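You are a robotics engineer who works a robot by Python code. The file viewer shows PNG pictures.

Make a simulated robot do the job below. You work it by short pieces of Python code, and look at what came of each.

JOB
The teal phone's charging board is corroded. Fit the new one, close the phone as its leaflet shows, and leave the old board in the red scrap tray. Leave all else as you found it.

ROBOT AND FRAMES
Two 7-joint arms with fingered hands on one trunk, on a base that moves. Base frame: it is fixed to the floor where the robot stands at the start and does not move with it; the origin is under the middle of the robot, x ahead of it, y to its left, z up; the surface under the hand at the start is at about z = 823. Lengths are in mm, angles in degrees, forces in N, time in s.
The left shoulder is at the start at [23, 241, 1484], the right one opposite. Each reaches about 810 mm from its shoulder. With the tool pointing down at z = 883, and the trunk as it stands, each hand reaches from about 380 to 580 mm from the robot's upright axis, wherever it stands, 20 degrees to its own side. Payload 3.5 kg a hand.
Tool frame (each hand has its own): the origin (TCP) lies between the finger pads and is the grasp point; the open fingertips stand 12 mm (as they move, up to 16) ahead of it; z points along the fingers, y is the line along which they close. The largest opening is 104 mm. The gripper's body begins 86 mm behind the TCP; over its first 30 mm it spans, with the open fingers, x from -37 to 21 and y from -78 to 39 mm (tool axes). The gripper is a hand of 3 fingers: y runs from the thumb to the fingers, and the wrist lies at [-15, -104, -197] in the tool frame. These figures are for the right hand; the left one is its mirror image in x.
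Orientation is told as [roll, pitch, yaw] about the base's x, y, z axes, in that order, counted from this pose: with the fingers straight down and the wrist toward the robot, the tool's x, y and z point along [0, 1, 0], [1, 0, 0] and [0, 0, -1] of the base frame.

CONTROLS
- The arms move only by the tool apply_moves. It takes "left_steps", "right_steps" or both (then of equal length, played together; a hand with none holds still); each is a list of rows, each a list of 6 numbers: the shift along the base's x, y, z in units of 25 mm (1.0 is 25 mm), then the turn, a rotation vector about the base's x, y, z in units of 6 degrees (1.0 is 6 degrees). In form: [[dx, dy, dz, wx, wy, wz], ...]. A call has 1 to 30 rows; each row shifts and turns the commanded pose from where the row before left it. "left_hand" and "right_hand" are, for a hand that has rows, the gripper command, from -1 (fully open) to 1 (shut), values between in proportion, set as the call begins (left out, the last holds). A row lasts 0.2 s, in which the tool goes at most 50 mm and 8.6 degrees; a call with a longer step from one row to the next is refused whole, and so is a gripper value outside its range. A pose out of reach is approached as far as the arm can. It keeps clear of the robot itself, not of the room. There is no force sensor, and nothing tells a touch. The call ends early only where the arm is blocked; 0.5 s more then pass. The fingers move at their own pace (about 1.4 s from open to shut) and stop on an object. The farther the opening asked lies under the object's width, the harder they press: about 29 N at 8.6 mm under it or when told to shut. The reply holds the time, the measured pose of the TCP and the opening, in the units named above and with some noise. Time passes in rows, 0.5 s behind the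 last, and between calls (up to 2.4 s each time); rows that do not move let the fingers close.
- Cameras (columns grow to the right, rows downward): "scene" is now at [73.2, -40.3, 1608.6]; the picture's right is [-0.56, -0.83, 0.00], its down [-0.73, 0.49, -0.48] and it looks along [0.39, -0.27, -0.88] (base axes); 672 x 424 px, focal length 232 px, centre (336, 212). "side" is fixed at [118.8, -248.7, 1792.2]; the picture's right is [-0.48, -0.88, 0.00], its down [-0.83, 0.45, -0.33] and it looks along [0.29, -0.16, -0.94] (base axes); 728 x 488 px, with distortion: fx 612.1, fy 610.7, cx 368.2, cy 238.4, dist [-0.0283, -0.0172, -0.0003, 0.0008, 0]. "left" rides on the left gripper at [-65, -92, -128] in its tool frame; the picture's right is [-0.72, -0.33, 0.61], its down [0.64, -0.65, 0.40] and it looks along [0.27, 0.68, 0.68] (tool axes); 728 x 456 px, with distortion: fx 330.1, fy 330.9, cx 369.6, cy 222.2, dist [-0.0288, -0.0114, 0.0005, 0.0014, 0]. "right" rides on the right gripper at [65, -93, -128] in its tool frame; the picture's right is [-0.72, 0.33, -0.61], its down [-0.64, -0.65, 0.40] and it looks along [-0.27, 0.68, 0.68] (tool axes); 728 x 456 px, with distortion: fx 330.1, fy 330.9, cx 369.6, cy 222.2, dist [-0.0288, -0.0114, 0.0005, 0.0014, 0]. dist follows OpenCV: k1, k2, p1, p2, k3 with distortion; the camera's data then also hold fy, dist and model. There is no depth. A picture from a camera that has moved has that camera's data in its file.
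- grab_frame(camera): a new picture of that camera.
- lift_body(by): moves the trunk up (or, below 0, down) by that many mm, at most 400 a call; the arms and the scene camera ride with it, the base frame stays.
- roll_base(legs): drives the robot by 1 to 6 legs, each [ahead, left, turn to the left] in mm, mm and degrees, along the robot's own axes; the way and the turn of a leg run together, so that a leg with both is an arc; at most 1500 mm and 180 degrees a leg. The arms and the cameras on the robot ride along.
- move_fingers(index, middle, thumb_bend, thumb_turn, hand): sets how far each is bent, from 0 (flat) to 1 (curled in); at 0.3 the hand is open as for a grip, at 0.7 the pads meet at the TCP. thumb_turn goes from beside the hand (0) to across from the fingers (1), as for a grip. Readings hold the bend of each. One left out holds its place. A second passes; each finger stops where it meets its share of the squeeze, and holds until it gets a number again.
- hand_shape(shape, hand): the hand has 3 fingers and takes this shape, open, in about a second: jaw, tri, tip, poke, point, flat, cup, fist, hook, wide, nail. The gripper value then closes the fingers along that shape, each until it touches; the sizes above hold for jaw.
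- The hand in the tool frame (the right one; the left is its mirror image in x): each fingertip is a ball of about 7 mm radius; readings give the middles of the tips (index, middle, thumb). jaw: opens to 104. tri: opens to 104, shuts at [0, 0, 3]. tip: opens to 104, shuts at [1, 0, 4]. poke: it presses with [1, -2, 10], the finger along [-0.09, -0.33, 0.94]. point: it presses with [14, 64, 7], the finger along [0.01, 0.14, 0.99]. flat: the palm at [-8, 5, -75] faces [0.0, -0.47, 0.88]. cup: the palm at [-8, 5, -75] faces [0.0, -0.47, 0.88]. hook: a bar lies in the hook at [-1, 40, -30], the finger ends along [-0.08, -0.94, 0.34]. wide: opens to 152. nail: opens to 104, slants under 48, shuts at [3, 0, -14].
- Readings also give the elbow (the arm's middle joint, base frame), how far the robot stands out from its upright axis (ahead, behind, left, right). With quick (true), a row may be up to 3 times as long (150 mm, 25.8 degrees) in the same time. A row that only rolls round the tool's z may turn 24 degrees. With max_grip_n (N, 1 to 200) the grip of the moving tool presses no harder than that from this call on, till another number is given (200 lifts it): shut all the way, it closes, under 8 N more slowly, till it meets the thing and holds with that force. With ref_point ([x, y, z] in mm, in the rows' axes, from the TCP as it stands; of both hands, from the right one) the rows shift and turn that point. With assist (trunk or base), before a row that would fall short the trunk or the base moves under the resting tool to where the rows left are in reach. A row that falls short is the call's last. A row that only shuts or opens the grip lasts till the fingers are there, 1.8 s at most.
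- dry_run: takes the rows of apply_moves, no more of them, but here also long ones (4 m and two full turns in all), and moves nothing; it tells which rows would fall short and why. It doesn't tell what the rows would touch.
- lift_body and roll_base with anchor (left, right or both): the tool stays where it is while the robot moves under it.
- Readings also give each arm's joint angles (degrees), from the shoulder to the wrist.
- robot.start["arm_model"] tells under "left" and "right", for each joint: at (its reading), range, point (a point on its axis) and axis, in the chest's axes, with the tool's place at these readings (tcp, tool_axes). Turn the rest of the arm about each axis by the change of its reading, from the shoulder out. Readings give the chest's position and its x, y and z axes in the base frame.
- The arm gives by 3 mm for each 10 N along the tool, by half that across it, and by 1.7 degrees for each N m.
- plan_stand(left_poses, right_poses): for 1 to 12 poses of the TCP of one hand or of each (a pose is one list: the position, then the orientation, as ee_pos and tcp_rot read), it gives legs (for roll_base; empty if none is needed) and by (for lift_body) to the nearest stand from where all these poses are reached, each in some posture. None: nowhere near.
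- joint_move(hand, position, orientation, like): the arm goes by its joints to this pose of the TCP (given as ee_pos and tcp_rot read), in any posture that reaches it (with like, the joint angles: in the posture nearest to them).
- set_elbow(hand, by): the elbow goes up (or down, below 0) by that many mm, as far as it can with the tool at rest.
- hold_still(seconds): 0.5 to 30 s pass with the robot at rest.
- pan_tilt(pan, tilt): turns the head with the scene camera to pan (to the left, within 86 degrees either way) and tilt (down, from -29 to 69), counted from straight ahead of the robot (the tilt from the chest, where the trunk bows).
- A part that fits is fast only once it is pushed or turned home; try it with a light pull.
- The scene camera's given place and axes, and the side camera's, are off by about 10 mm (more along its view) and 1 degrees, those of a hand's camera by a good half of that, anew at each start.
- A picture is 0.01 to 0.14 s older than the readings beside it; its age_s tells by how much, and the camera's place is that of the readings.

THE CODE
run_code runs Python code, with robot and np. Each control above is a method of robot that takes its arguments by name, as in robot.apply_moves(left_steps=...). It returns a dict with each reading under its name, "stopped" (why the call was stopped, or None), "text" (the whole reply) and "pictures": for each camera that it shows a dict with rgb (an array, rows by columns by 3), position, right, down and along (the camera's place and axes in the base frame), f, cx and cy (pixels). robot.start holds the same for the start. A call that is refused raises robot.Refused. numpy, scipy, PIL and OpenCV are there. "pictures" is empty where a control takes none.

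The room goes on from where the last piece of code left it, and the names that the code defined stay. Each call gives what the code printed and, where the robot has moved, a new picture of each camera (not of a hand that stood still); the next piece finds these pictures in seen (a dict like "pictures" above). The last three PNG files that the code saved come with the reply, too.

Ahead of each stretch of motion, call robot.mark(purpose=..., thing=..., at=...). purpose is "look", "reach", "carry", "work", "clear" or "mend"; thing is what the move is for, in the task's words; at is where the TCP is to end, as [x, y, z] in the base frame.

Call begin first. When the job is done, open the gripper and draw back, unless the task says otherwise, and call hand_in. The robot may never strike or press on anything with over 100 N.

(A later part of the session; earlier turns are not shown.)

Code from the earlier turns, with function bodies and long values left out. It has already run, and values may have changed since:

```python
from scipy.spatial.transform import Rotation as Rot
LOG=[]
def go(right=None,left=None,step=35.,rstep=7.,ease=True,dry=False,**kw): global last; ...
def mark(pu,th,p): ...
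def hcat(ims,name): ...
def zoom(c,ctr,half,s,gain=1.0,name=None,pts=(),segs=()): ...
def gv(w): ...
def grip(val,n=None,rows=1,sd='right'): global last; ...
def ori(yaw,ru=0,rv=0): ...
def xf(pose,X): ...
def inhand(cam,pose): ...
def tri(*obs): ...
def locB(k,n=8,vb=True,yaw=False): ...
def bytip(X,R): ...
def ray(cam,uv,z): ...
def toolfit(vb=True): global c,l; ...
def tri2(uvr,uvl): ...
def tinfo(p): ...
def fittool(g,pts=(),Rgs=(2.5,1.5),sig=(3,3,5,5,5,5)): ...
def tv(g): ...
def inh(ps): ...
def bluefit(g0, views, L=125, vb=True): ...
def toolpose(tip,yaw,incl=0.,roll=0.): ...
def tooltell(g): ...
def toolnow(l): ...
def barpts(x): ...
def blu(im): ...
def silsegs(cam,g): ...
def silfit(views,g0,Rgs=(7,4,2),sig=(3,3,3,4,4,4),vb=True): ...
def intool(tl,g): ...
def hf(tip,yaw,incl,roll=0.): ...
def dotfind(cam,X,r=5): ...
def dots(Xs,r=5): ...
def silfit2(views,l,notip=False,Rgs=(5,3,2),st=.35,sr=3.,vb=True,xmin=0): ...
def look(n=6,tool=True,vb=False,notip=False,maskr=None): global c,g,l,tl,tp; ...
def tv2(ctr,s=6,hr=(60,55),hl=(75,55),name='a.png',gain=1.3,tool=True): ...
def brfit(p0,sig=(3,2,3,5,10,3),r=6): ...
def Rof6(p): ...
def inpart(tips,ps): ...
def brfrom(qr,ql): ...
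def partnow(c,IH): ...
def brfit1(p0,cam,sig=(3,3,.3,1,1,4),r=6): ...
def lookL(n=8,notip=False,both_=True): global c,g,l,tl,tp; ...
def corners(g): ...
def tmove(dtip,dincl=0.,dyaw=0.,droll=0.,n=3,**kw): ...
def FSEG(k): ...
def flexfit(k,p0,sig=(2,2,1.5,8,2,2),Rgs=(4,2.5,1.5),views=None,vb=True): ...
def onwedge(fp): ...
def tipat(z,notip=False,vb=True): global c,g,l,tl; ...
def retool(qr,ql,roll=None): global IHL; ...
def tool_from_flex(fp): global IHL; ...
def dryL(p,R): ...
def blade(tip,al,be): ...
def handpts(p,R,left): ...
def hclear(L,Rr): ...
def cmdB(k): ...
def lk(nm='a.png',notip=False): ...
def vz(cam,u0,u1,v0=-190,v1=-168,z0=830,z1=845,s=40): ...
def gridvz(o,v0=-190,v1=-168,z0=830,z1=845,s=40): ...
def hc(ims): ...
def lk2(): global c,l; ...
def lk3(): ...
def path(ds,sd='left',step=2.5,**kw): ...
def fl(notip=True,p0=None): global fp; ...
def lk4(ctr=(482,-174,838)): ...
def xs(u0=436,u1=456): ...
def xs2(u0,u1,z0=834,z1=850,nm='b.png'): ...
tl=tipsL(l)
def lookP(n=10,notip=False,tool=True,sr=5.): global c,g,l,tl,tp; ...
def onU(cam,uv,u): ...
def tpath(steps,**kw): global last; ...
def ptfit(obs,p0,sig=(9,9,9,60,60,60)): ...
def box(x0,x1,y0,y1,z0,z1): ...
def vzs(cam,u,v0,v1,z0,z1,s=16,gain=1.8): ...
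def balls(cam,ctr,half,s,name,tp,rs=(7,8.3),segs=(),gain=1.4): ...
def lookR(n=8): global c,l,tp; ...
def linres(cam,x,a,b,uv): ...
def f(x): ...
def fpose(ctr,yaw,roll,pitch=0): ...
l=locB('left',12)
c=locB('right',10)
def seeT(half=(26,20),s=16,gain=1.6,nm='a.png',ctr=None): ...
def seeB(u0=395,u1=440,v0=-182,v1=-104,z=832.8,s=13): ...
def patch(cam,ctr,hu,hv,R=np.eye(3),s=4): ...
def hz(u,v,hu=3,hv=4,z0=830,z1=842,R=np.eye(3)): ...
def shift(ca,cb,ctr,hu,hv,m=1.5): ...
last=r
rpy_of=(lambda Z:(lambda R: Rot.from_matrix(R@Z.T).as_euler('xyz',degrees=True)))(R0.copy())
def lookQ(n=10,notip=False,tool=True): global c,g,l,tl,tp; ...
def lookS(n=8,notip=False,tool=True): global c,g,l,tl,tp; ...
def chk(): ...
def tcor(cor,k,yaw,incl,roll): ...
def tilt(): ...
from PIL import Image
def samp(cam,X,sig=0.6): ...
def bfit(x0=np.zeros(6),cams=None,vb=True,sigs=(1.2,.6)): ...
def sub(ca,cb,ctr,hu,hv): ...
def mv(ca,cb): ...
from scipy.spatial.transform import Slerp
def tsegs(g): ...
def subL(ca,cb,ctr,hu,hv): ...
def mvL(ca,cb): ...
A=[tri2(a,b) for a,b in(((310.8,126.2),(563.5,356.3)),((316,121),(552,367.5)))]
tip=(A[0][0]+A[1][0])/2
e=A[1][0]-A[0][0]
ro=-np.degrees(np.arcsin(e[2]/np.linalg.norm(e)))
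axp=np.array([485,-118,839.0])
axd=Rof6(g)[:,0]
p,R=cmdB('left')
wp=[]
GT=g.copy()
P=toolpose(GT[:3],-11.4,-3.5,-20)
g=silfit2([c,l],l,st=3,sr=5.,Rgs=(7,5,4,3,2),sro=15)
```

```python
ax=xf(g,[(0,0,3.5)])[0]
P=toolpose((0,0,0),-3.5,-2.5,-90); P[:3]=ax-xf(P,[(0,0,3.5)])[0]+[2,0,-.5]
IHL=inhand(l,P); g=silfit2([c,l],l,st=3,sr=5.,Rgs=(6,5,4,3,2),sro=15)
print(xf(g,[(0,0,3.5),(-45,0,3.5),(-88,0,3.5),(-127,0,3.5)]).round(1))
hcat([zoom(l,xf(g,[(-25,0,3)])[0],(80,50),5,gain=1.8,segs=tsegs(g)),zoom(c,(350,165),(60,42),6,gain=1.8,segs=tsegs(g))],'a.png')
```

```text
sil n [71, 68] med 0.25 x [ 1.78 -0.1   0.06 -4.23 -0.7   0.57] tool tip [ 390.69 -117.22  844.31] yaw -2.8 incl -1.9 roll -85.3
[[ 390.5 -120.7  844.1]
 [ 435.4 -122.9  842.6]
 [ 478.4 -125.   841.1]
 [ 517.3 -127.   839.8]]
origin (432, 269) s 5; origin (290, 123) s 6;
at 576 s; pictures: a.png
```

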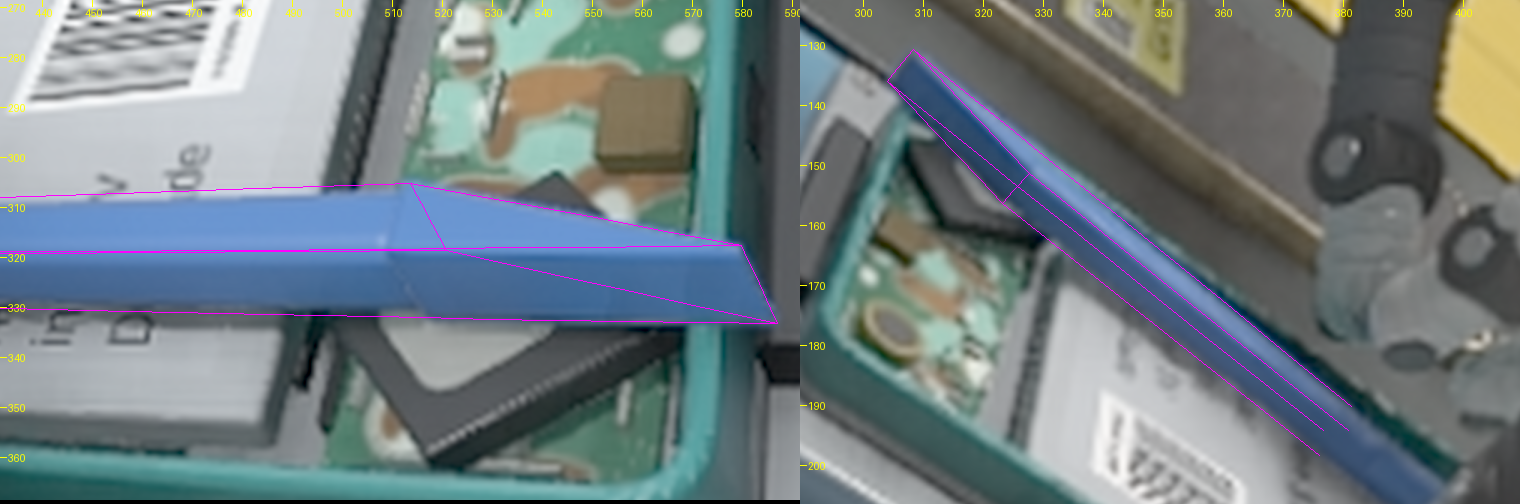

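```python
GT=g.copy(); Rg_=ori(-93); pT=np.array([470.5,-126.2,859.5])
mark('mend','pry tool (pick it up from the phone)',pT-[0,0,11])
go(left=[(np.array([473,-123,866.]),Slerp([0,1],Rot.from_matrix([cmdB('left')[1],Rg_]))(.6).as_matrix()),(pT,Rg_)],step=8,rstep=6,left_hand=gv(13),max_grip_n=10)
lookS(tool=False); IHL=inhand(l,GT); g=silfit2([c,l],l,st=1.5,sr=3.,Rgs=(5,4,3,2),sro=5)
print(xf(g,[(0,0,3.5),(-80,0,3.5),(-127,0,3.5)]).round(1)); print(tl); T=inhand(l,g); print([(T[0]+T[1]@[-s,0,3.5]).round(1) for s in(74,91)])
hcat([zoom(l,(390,310),(60,50),7,gain=1.8),zoom(c,cmdB('left')[0],(50,50),7,gain=1.8)],'a.png')
```

```text
left t 578.8 bench [ 470.48 -126.08  859.8 ] [ -0.1    0.4  -92.98] w 12.7 tips [[-6.0, 13.9, 4.5], [11.5, 13.0, 4.0], [0.7, -13.6, 2.6]] bend [0.65, 0.65, 0.65, 1.0] stop None []
R [ 438.79 -278.16  876.94] idx [ 437.16 -277.43  874.03] th [ 432.44 -289.85  916.16] | L [ 470.05 -126.25  860.69] -cmd [-0.45 -0.05  1.19] model [409.18 -67.05 854.83]
sil n [65, 56] med 0.16 x [-0.18  0.14 -0.24  0.94 -0.2   0.24] tool tip [ 390.84 -117.27  843.7 ] yaw -2.6 incl -1.7 roll -86.3
[[ 390.7 -120.8  843.5]
 [ 470.6 -124.4  841.2]
 [ 517.5 -126.6  839.8]]
[[ 463.3  -139.78  856.11]
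 [ 480.83 -139.82  856.57]
 [ 471.46 -112.69  858.17]]
[array([-5.5, -1.7, 19.3]), array([11.5, -1.8, 19.8])]
origin (330, 260) s 7; origin (334, 127) s 7;
at 579 s; pictures: scene, left, side, a.png
```

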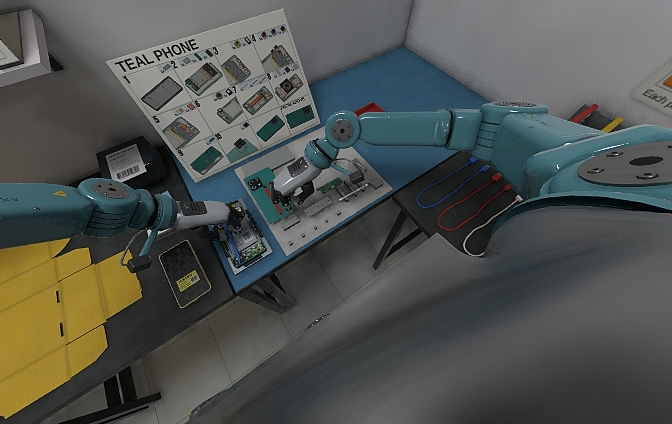

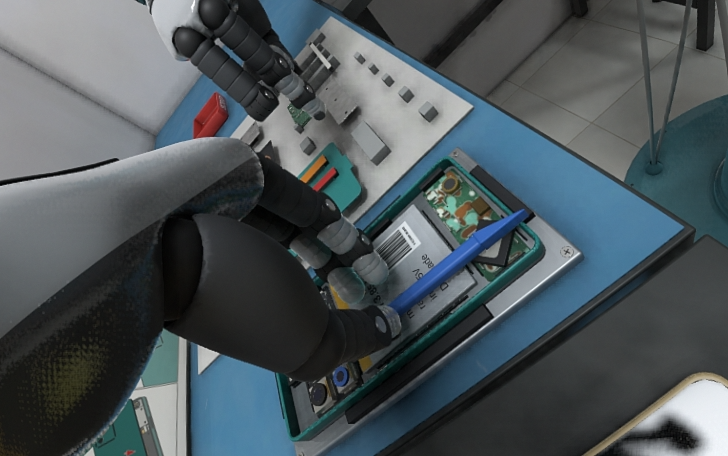

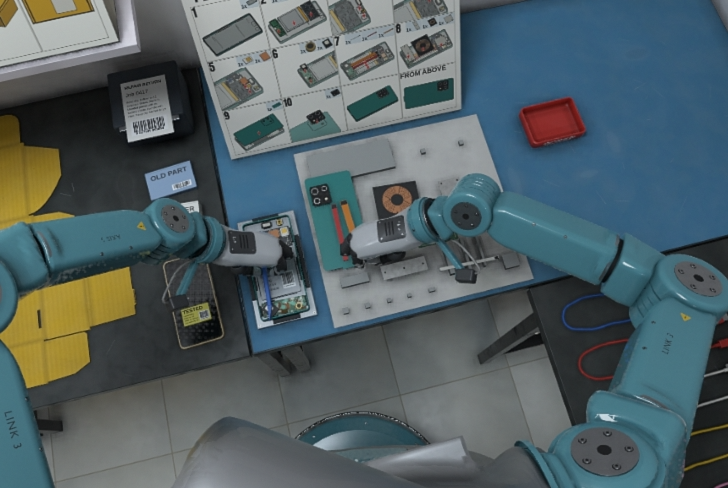

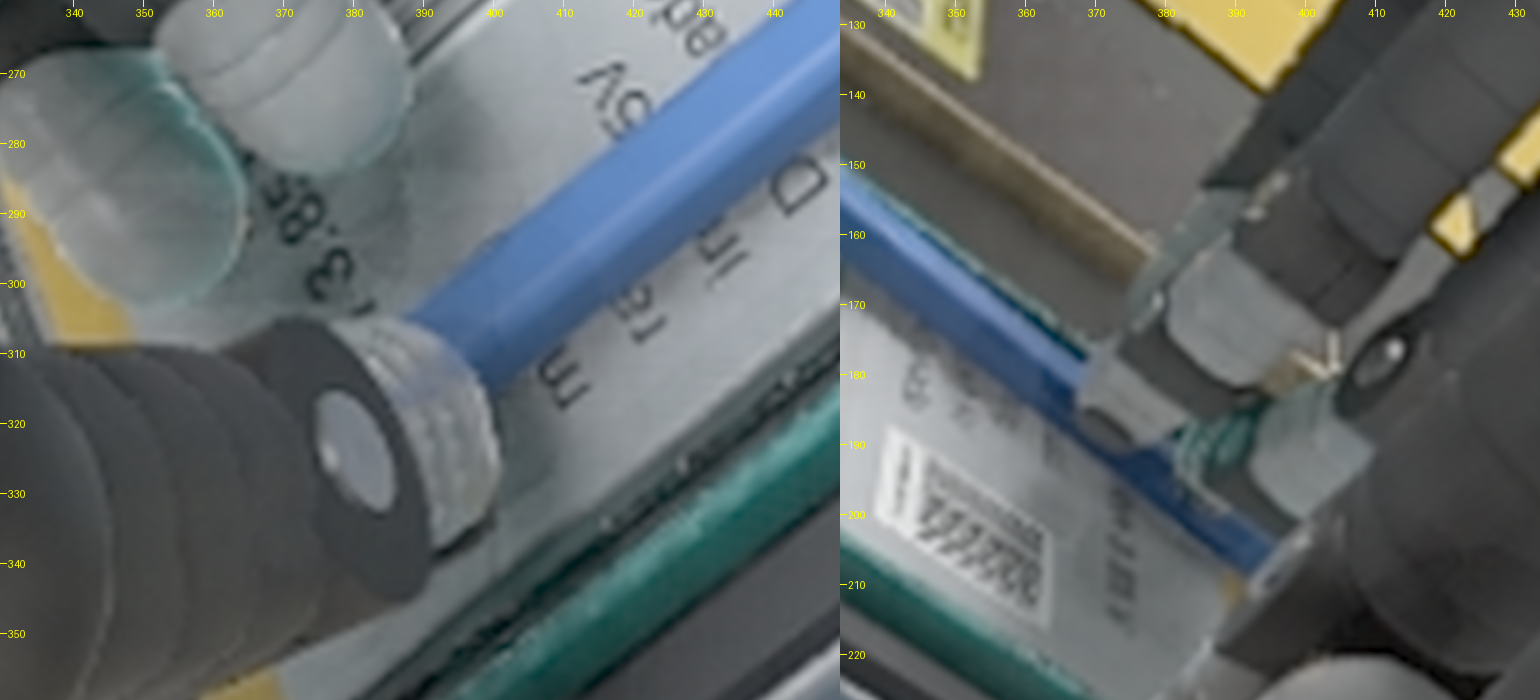

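```python
print('g',g,'GT',GT)
lookS(tool=False)
print(tl, cmdB('left'), cmdB('right'))
Image.fromarray(l['rgb']).save('a.png'); Image.fromarray(c['rgb']).save('b.png')
sd=robot.grab_frame(camera='side')['pictures']['side']; Image.fromarray(sd['rgb']).save('c.png')
```

```text
g [ 390.84 -117.27  843.7    -1.22 -128.75  121.43] GT [ 390.69 -117.22  844.31   -1.19 -129.53  120.16]
R [ 438.79 -278.16  876.94] idx [ 437.16 -277.44  874.03] th [ 432.44 -289.86  916.17] | L [ 470.05 -126.25  860.69] -cmd [-0.45 -0.05  1.19] model [ 390.69 -117.22  844.32]
[[ 463.3  -139.78  856.12]
 [ 480.83 -139.81  856.58]
 [ 471.47 -112.68  858.18]] (array([ 470.5, -126.2,  859.5]), array([[ 1.  , -0.05,  0.  ],
       [-0.05, -1.  ,  0.  ],
       [ 0.  ,  0.  , -1.  ]])) (array([ 439., -280.,  878.]), array([[-0.98,  0.17, -0.  ],
       [ 0.17,  0.96,  0.24],
       [ 0.04,  0.24, -0.97]]))
at 579 s; pictures: a.png, b.png, c.png
```

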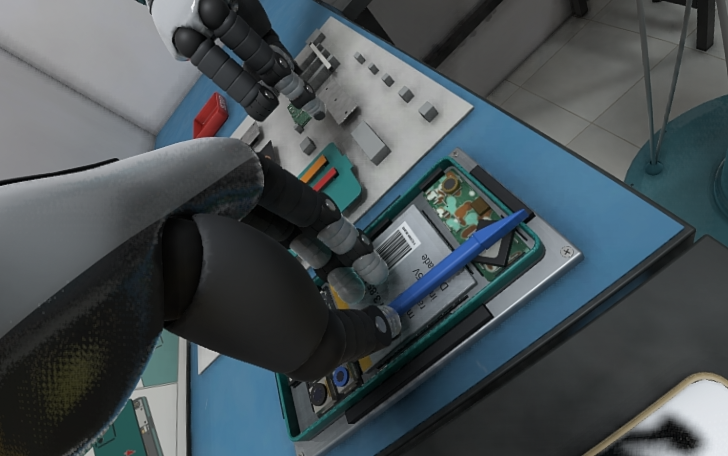

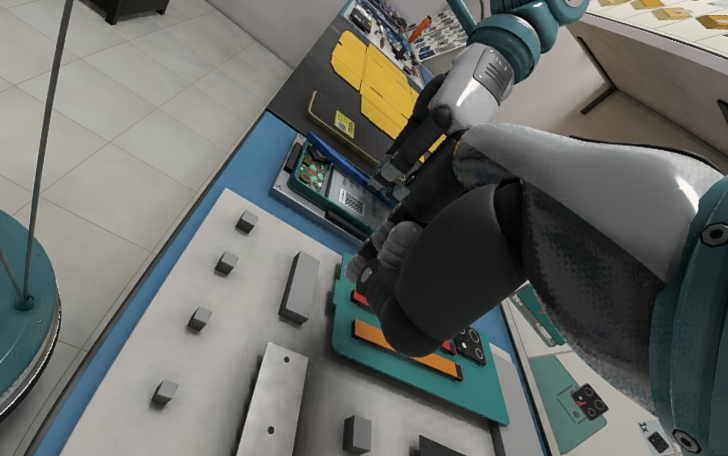

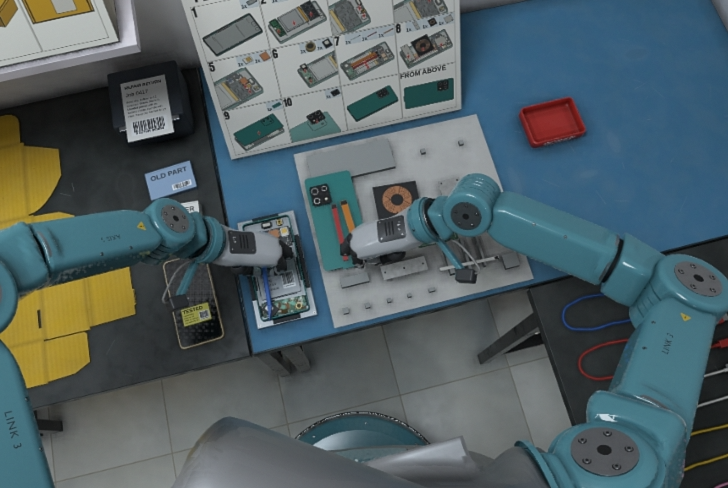

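```python
mark('mend','pry tool',(470,-126.2,847.7))
path([(0,0,-8),(0,0,-4)],step=4)
lookS(tool=False); print(tl)
hcat([zoom(l,(470,-124,842),(70,60),5,gain=1.6,segs=tsegs(GT)),zoom(c,(460,-124,842),(45,38),8,gain=1.6,segs=tsegs(GT))],'a.png')
```

```text
left t 579.7 bench [ 469.54 -126.02  848.9 ] [ -0.1    0.2  -92.88] w 12.7 tips [[-6.0, 13.9, 4.5], [11.5, 13.0, 4.0], [0.7, -13.6, 2.6]] bend [0.65, 0.65, 0.65, 1.0] stop None []
R [ 438.72 -278.33  877.16] idx [ 437.09 -277.6   874.25] th [ 432.36 -290.03  916.38] | L [ 469.76 -127.16  848.47] -cmd [-0.74 -0.96  0.97] model [ 390.38 -118.24  832.13]
[[ 463.02 -140.7   843.92]
 [ 480.55 -140.72  844.36]
 [ 471.16 -113.6   845.93]]
origin (309, 247) s 5; origin (319, 143) s 8;
at 580 s; pictures: scene, left, side, a.png
```

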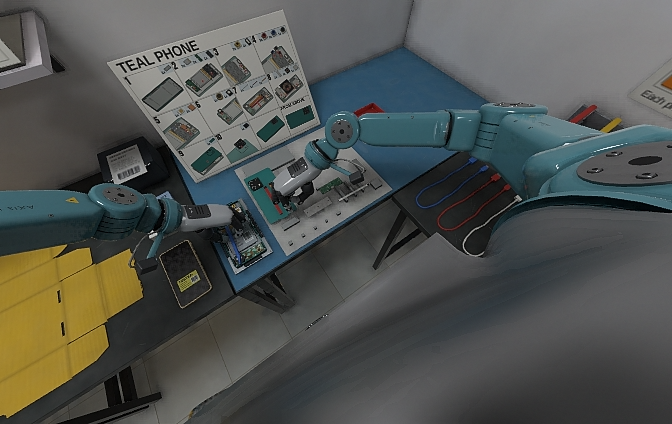

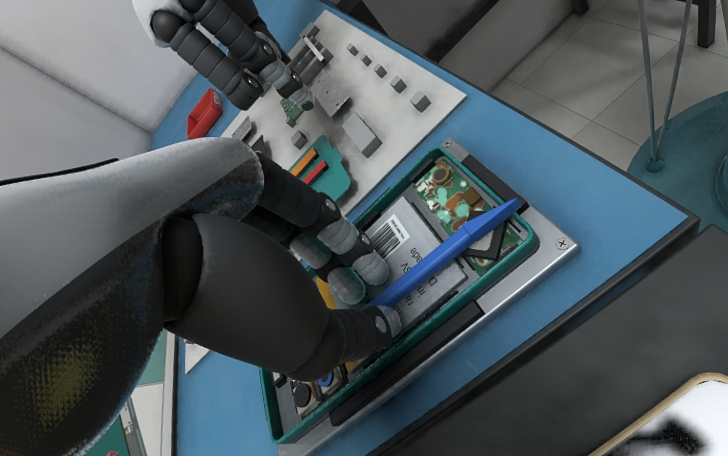

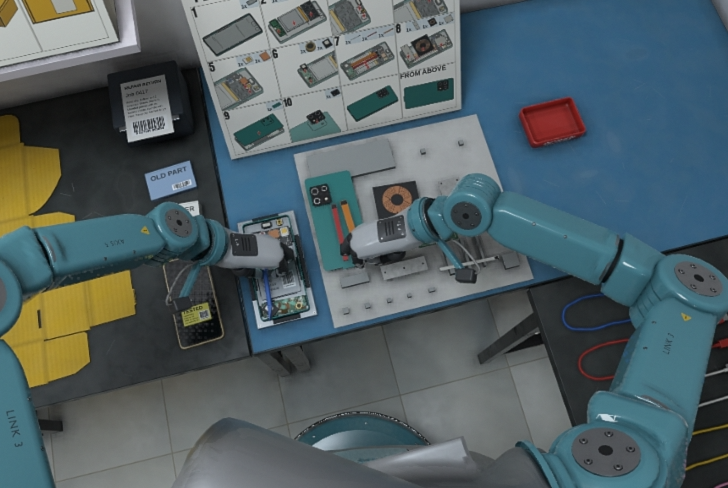

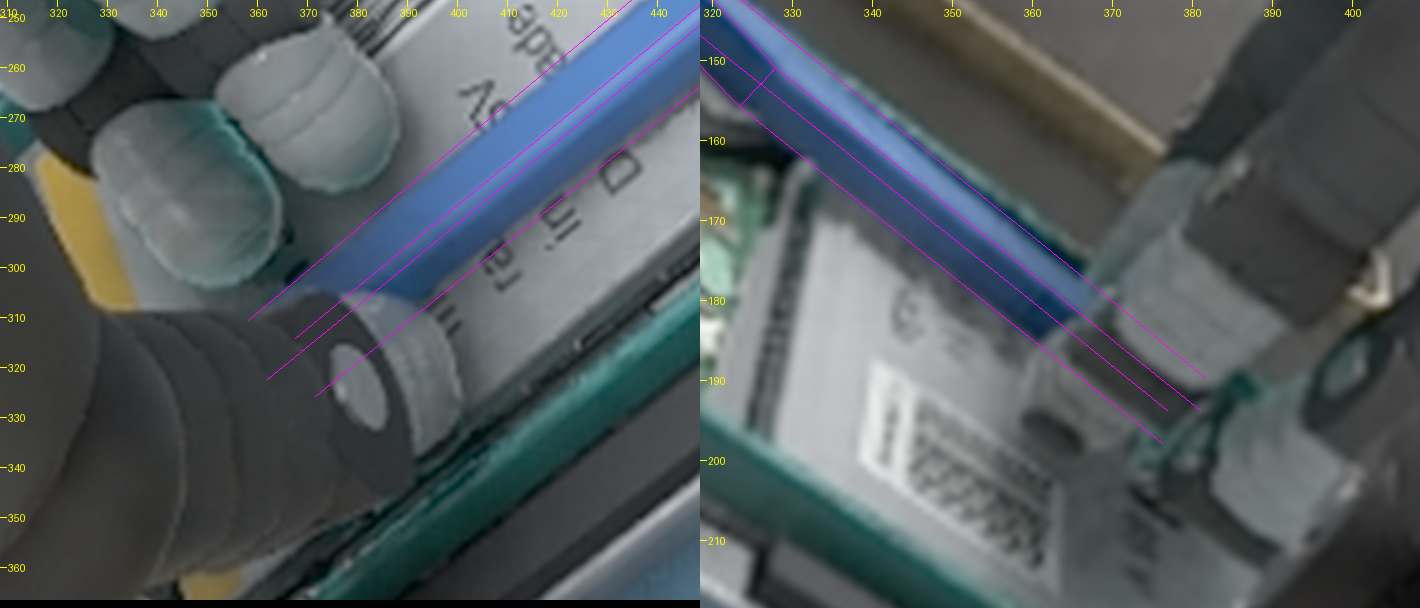

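```python
path([(0,0.3,-0.9)],step=4)
grip(1,n=6,rows=3,sd='left')
lookS(); print(tl)
hcat([zoom(l,(450,-124,842),(100,80),4,gain=1.6,segs=tsegs(g)),zoom(c,(440,-124,842),(50,40),8,gain=1.6,segs=tsegs(g))],'a.png')
```

```text
left t 580.4 bench [ 470.55 -127.1   847.3 ] [ -0.1    0.2  -92.88] w 14.3 tips [[-6.1, 13.9, 2.9], [11.5, 13.0, 4.0], [0.7, -13.6, 2.6]] bend [0.66, 0.65, 0.65, 1.0] stop None []
left t 581.8 bench [ 470.33 -127.05  848.  ] [  0.     0.4  -92.98] w 1.3 tips [[-5.8, 8.8, 4.0], [11.0, 7.3, 3.7], [0.7, -9.6, 3.1]] bend [0.7, 0.7, 0.69, 1.0] stop None []
R [ 438.57 -278.04  877.44] idx [ 436.95 -277.31  874.52] th [ 432.18 -289.73  916.66] | L [ 469.55 -126.24  848.12] -cmd [-0.95 -0.34  1.52] model [ 390.19 -117.3   831.7 ]
Traceback (most recent call last):
  File "code476", line 3, in <module>
    lookS(); print(tl)
    ~~~~~^^
  File "code374", line 6, in lookS
    if tool: g=silfit2([c,l],l,notip=notip,st=.5,sr=5.,Rgs=(6,4,3,2))
               ~~~~~~~^^^^^^^^^^^^^^^^^^^^^^^^^^^^^^^^^^^^^^^^^^^^^^^
ValueError: need at least one array to concatenate
at 582 s; pictures: scene, left, side
```

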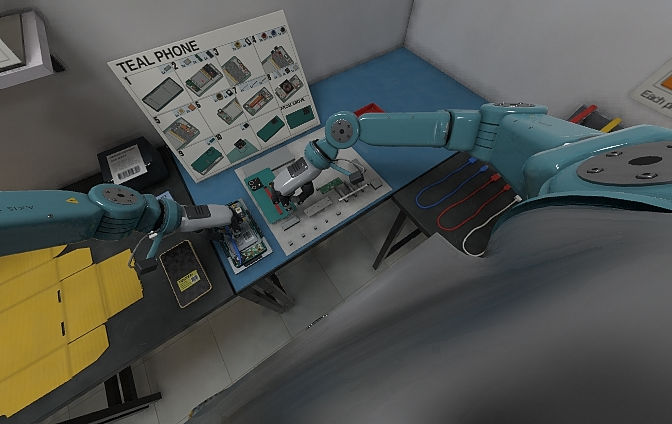

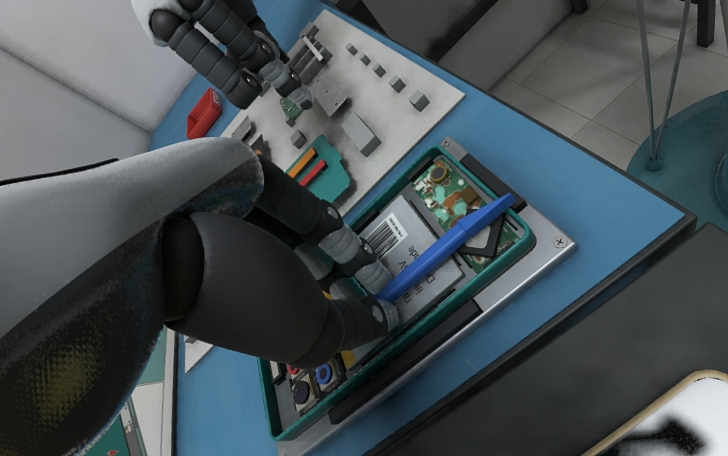

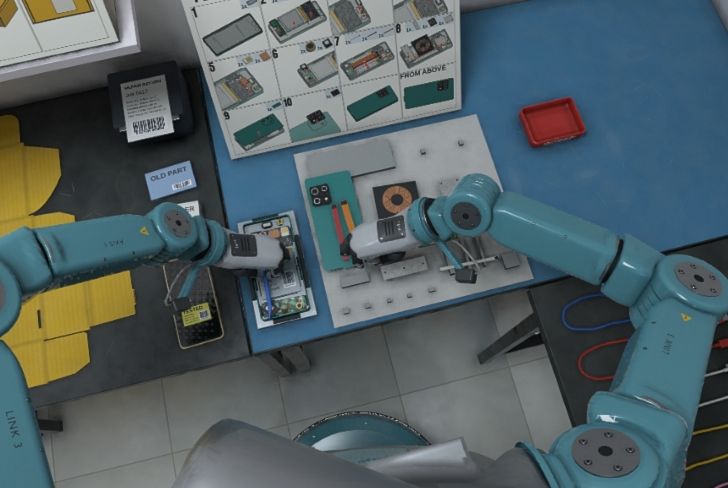

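```python
IHL=inhand(l,GT)
g=silfit2([c,l],l,st=2.,sr=10.,Rgs=(8,6,4,3,2),sro=20.); print(tl)
hcat([zoom(l,(440,-124,842),(100,80),4,gain=1.6,segs=tsegs(g)),zoom(c,(440,-124,842),(50,40),8,gain=1.6,segs=tsegs(g))],'a.png')
hcat([zoom(l,(440,-124,842),(100,80),4,gain=1.6),zoom(c,(440,-124,842),(50,40),8,gain=1.6)],'b.png')
```

```text
sil n [48, 54] med 0.27 x [-0.33 -1.92 -0.76 -1.85 -1.88  1.2 ] tool tip [ 390.85 -119.55  844.13] yaw -1.1 incl -0.5 roll -83.8
[[ 463.29 -134.71  844.09]
 [ 480.14 -134.09  844.35]
 [ 470.74 -116.68  845.07]]
origin (324, 186) s 4; origin (297, 130) s 8; origin (324, 186) s 4; origin (297, 130) s 8;
at 582 s; pictures: a.png, b.png
```

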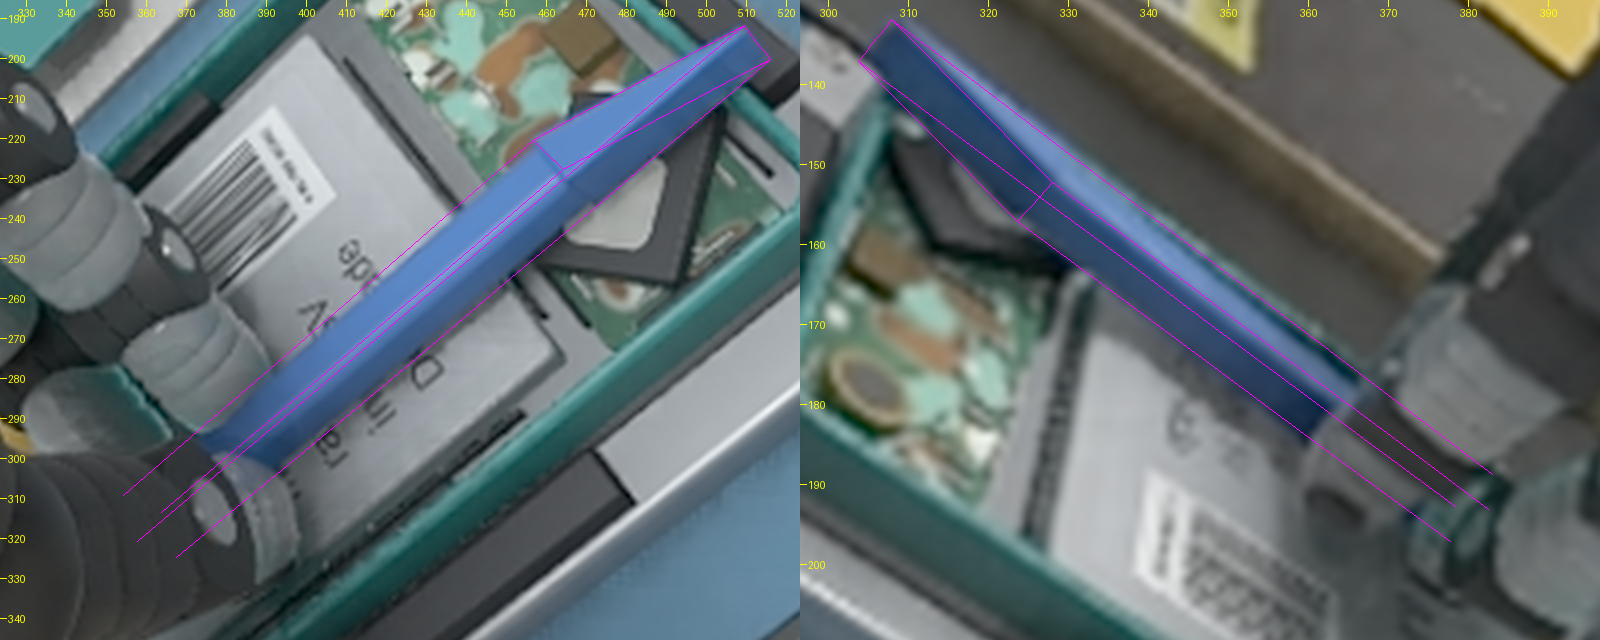

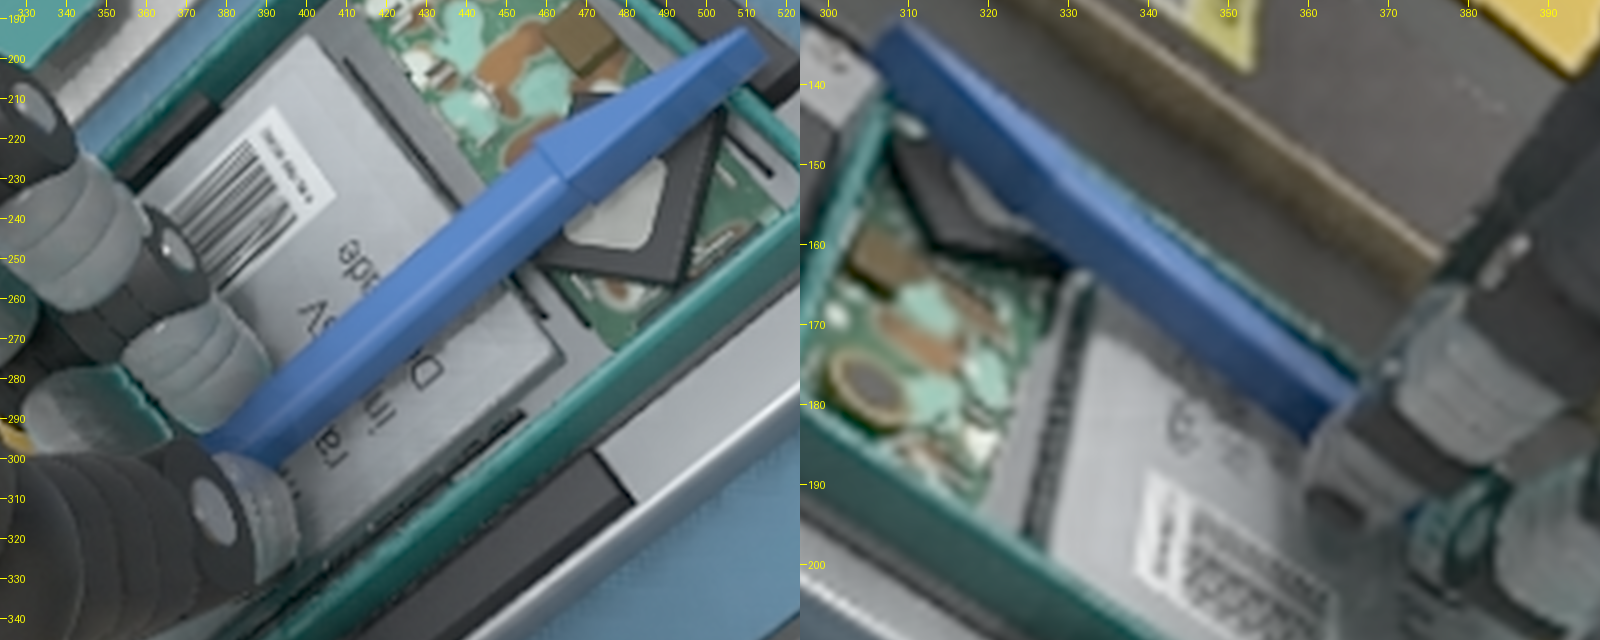

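```python
IHL=inhand(l,g); print(IHL[0])
path([(0,0,4),(0,0,6)],step=5)
lookS(tool=False); print(tl)
hcat([zoom(l,(440,-124,852),(100,80),4,gain=1.6,segs=tsegs(toolnow(l))),zoom(c,(440,-124,852),(60,45),7,gain=1.6,segs=tsegs(toolnow(l)))],'a.png')
```

```text
[-78.93  -2.54   4.2 ]
left t 582.5 bench [ 469.2 -125.9  856.9] [  0.     0.4  -92.98] w 0.3 tips [[-5.8, 8.8, 4.0], [10.0, 7.1, 4.2], [0.2, -9.5, 3.8]] bend [0.7, 0.69, 0.7, 1.0] stop None []
R [ 438.66 -278.13  877.52] idx [ 437.04 -277.41  874.61] th [ 432.27 -289.83  916.73] | L [ 469.64 -126.49  857.09] -cmd [-0.86 -0.59  0.49] model [ 390.94 -119.84  853.1 ]
[[ 463.38 -134.95  853.05]
 [ 479.25 -134.07  852.83]
 [ 470.32 -116.99  853.35]]
origin (323, 185) s 4; origin (294, 118) s 7;
at 583 s; pictures: scene, left, side, a.png
```

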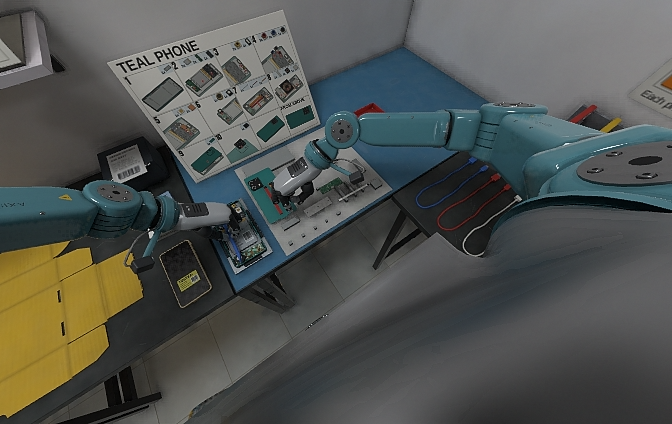

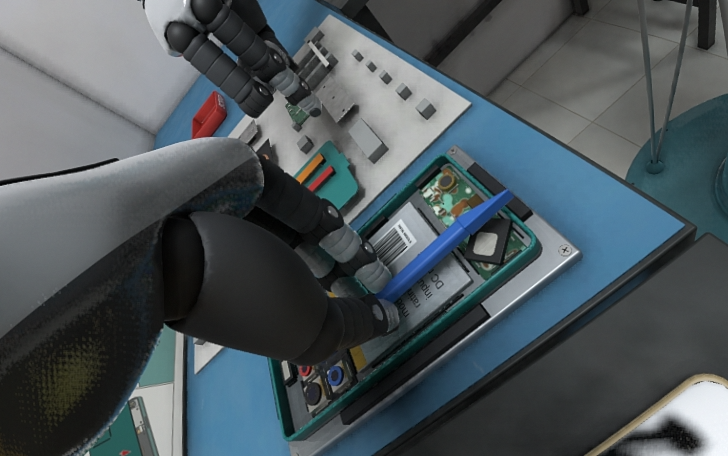

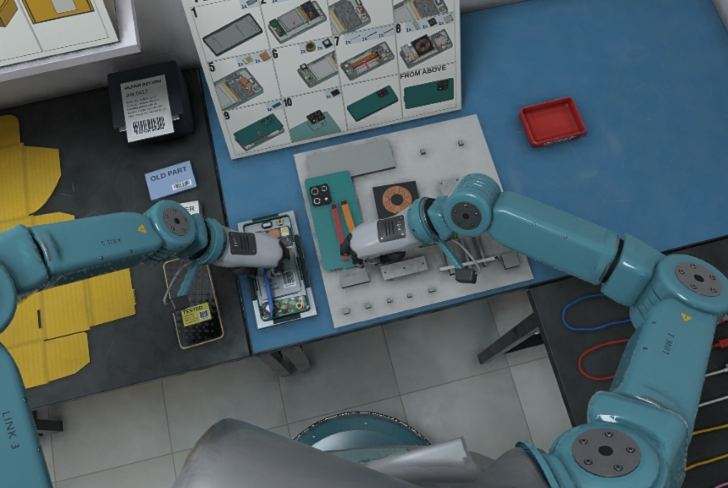

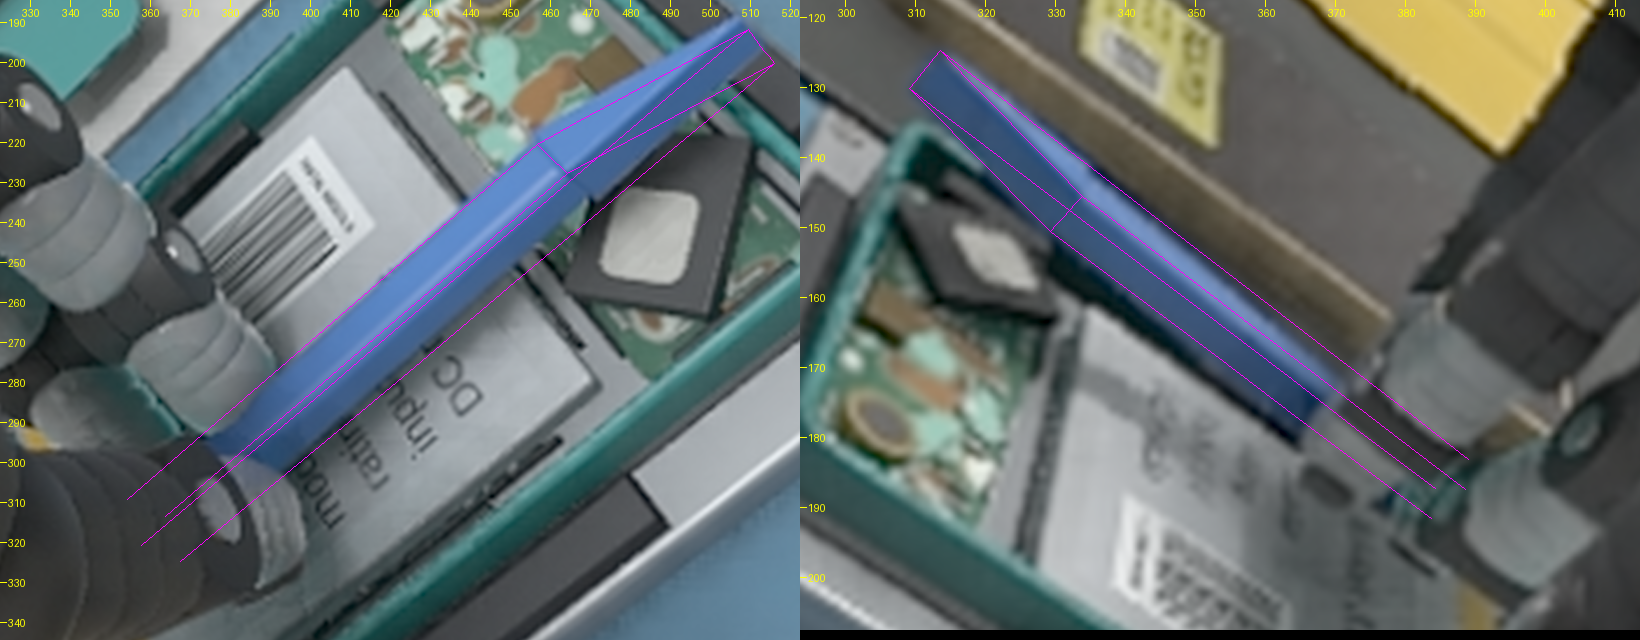

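```python
g=silfit2([c,l],l,st=1.5,sr=10.,Rgs=(6,4,3,2),sro=20.); IHL=inhand(l,g); print(IHL[0],IHL[1].round(2))
ax=xf(g,[(0,0,3.5),(-79,0,3.5),(-127,0,3.5)]); print(ax, (ax-l['tcp'])@l['Rt'])
ws=[(round(r['time'],0) if 'time' in r else None) for r in LOG[-3:]]
print(last.keys()); print(last['text'][:1500])
```

```text
sil n [43, 53] med 0.20 x [ 0.49  2.11  0.98  2.57 -0.31 -2.07] tool tip [ 390.48 -121.37  854.12] yaw -0.5 incl -2.6 roll -85.6
[-79.31  -1.     3.17] [[-1.   -0.05  0.04]
 [ 0.04 -0.06  1.  ]
 [-0.04  1.    0.06]]
[[ 390.43 -124.86  853.9 ]
 [ 469.35 -125.6   850.35]
 [ 517.3  -126.06  848.19]] [[-79.17   2.5    3.37]
 [ -0.32  -0.83   6.75]
 [ 47.6   -2.84   8.8 ]]
dict_keys(['stopped', 'text', 'time_s', 'left_ee_pos', 'left_tcp_rot', 'left_width', 'left_shape', 'left_bend', 'left_fingertips', 'left_joint angles', 'left_elbow', 'right_ee_pos', 'right_tcp_rot', 'right_width', 'right_shape', 'right_bend', 'right_fingertips', 'right_joint angles', 'right_elbow', "left joints allow a turn about the tool's z of", 'trunk travel left (down, up)', 'robot x, y, heading', 'stands out', 'chest position', 'chest axes', 'head pan, tilt', 'pictures'])
time_s: 582.5
left_ee_pos: [421.4, -241.7, 856.9]
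left_tcp_rot: [0.0, 0.4, -107.8]
left_width: 0.3
left_shape: jaw
left_bend: [0.7, 0.69, 0.7, 1.0]
left_fingertips: [[-5.8, 8.8, 4.0], [10.0, 7.1, 4.2], [0.2, -9.5, 3.8]]
left_joint angles: [108.1, 11.9, -145.5, 88.7, 1.1, 19.8, 83.4]
left_elbow: [395.4, 23.1, 1265.7]
right_ee_pos: [353.6, -381.2, 877.9]
right_tcp_rot: [2.5, -14.1, 64.7]
right_width: 0.2
right_shape: poke
right_bend: [0.71, 0.93, 1.0, 1.0]
right_fingertips: [[1.6, -0.3, 3.0], [-9.5, -3.3, -47.6], [5.9, -2.8, -40.9]]
right_joint angles: [48.7, 50.6, -63.9, 105.6, 95.3, -44.9, -45.7]
right_elbow: [71.6, -664.4, 1078.8]
left joints allow a turn about the tool's z of: [340.0, -190.0]
trunk travel left (down, up): [-321.0, 433.0]
robot x, y, heading: [-23.2, -167.6, -14.5]
stands out: [511.0, 240.0, 357.0, 531.0]
chest position: [17.5, -177.5, 1229.7]
chest axes: [[0.963, -0.2465, -0.1094], [0.248, 0.9688, 0.0], [0.106, -0.0271, 0.994]]
head pan, tilt: [-34.0, 61.6]
at 583 s; pictures: none, as the robot has not moved
```

```python
P,R=hf((420.2,-195.9,845.2),54,0,-85.6); print(P,rpy_of(R),hclear((P,R),cmdB('right')))
mark('mend','pry tool',P)
p0,R0_=cmdB('left')
Rm=Slerp([0,1],Rot.from_matrix([R0_,R]))(.6).as_matrix()
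go(left=[((p0+P)/2+[0,0,6],Rm),(P+[0,0,3],R)],step=20,rstep=7)
lookS(tool=False); print(tl)
g=silfit2([c,l],l,st=1.5,sr=10.,Rgs=(6,4,3,2),sro=20.)
hcat([zoom(l,(445,-160,848),(100,80),4,gain=1.6,segs=tsegs(g)),zoom(c,(445,-160,848),(60,45),7,gain=1.6,segs=tsegs(g))],'a.png')
```

```text
[ 469.4  -134.    852.27] [  2.77  -7.56 -38.43] (np.float64(66.0), (np.int64(1), np.int64(1)), array([ 491., -154.,  896.]), array([ 445., -256.,  925.]))
left t 584.9 bench [ 468.34 -132.44  855.7 ] [  2.8   -7.1  -38.68] w 0.4 tips [[-5.8, 8.8, 4.0], [11.8, 7.3, 3.1], [0.2, -9.5, 3.8]] bend [0.7, 0.7, 0.7, 1.0] stop None []
R [ 438.53 -278.35  877.52] idx [ 436.9  -277.62  874.61] th [ 432.14 -290.04  916.74] | L [ 468.7  -133.37  855.88] -cmd [-0.7   0.63  0.61] model [ 419.39 -195.19  848.88]
[[ 472.46 -143.53  852.75]
 [ 482.04 -128.74  854.28]
 [ 461.93 -127.51  850.93]]
sil n [42, 54] med 0.21 x [ 0.07  0.2   0.2   3.06  0.22 -0.5 ] tool tip [ 419.2  -195.11  849.3 ] yaw 53.7 incl -0.5 roll -82.9
origin (336, 181) s 4; origin (293, 145) s 7;
at 585 s; pictures: scene, left, side, a.png
```

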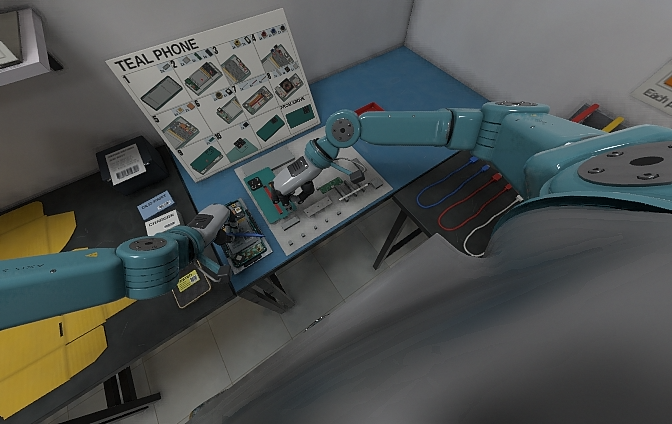

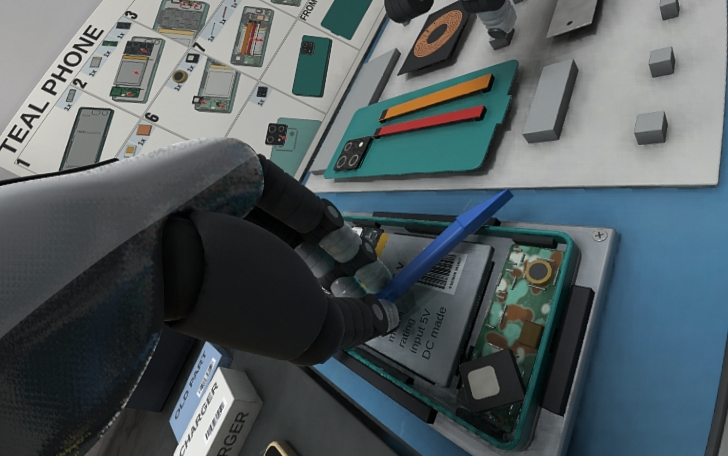

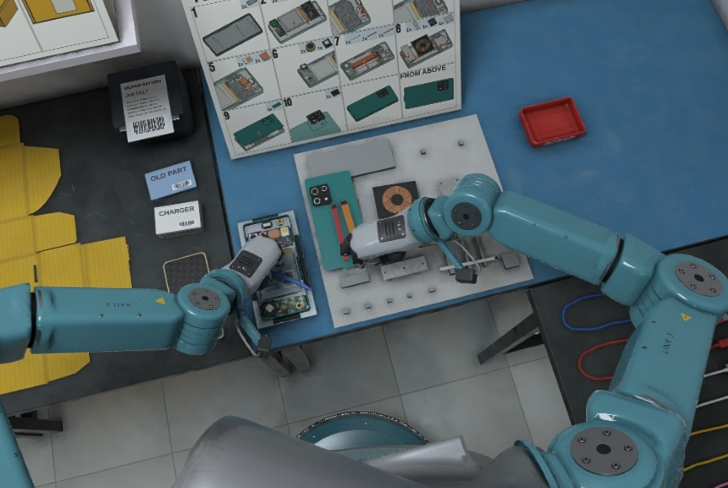

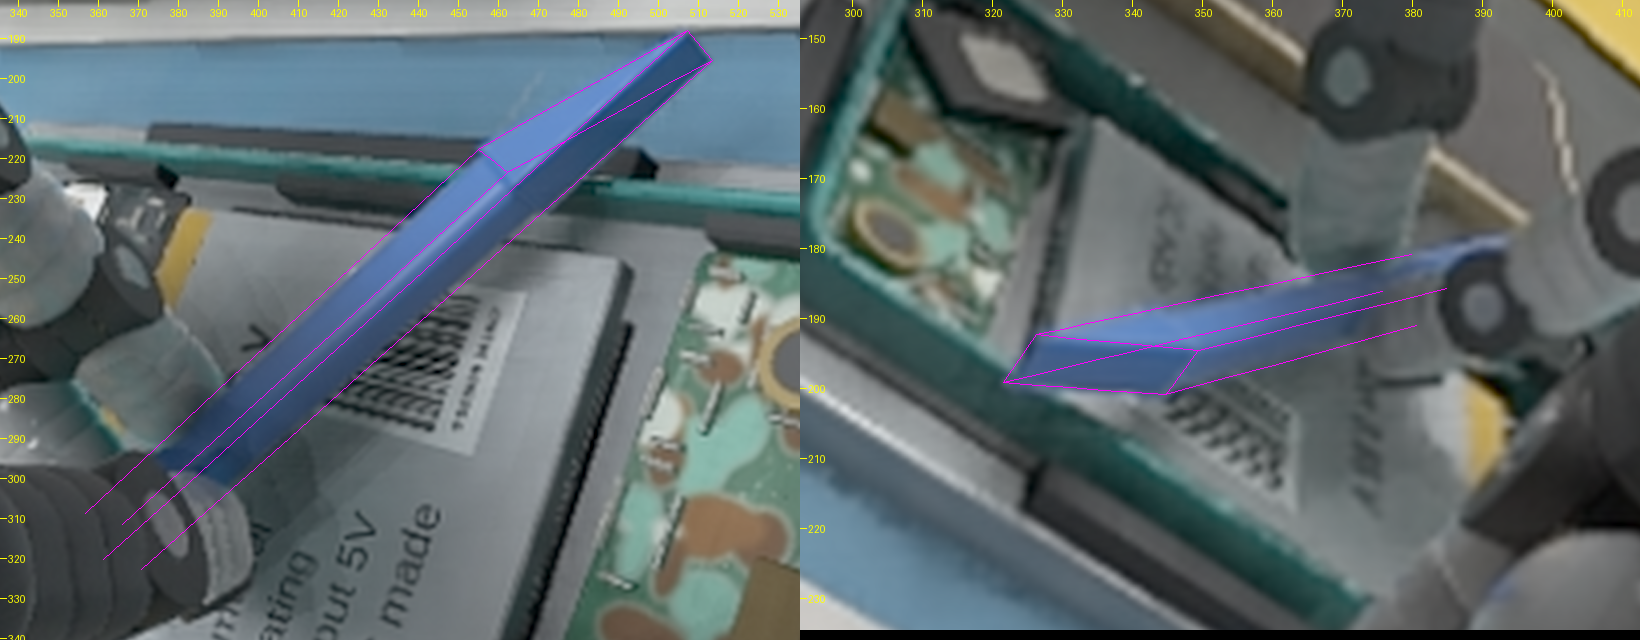

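```python
path([(0,0,-3),(0,0,-2)],step=3)
grip(gv(15),rows=2,sd='left')
IHL0=IHL; GT=g.copy(); GT[2]=844.0
lookS(tool=False); print(tl)
IHL=inhand(l,GT); g=silfit2([c,l],l,st=1.5,sr=10.,Rgs=(6,4,3,2),sro=20.); GT=g.copy()
hcat([zoom(l,(445,-160,844),(100,80),4,gain=1.6,segs=tsegs(g)),zoom(c,(445,-160,844),(60,45),7,gain=1.6,segs=tsegs(g))],'a.png')
```

```text
left t 585.6 bench [ 469.04 -133.91  850.4 ] [  2.8   -7.3  -38.68] w 0.9 tips [[-5.8, 8.8, 4.0], [11.8, 7.3, 3.1], [0.2, -9.5, 3.8]] bend [0.7, 0.7, 0.7, 1.0] stop None []
left t 587.0 bench [ 468.94 -133.94  850.  ] [  2.8   -7.3  -38.68] w 17.3 tips [[-6.7, 15.3, 4.4], [10.6, 14.4, 3.6], [0.4, -17.1, 3.2]] bend [0.64, 0.65, 0.63, 1.0] stop None []
R [ 438.39 -278.21  877.54] idx [ 436.77 -277.49  874.62] th [ 432.04 -289.84  916.78] | L [ 468.65 -134.68  850.38] -cmd [-0.75 -0.67  0.11] model [ 419.19 -196.37  843.33]
[[ 476.92 -149.59  847.63]
 [ 486.83 -135.43  849.13]
 [ 456.05 -123.9   845.08]]
sil n [74, 60] med 0.30 x [  1.39  -0.85   0.03 -13.34  -1.66   0.66] tool tip [ 420.5  -197.86  844.6 ] yaw 55.3 incl 0.1 roll -83.8
origin (333, 182) s 4; origin (291, 148) s 7;
at 587 s; pictures: scene, left, side, a.png
```

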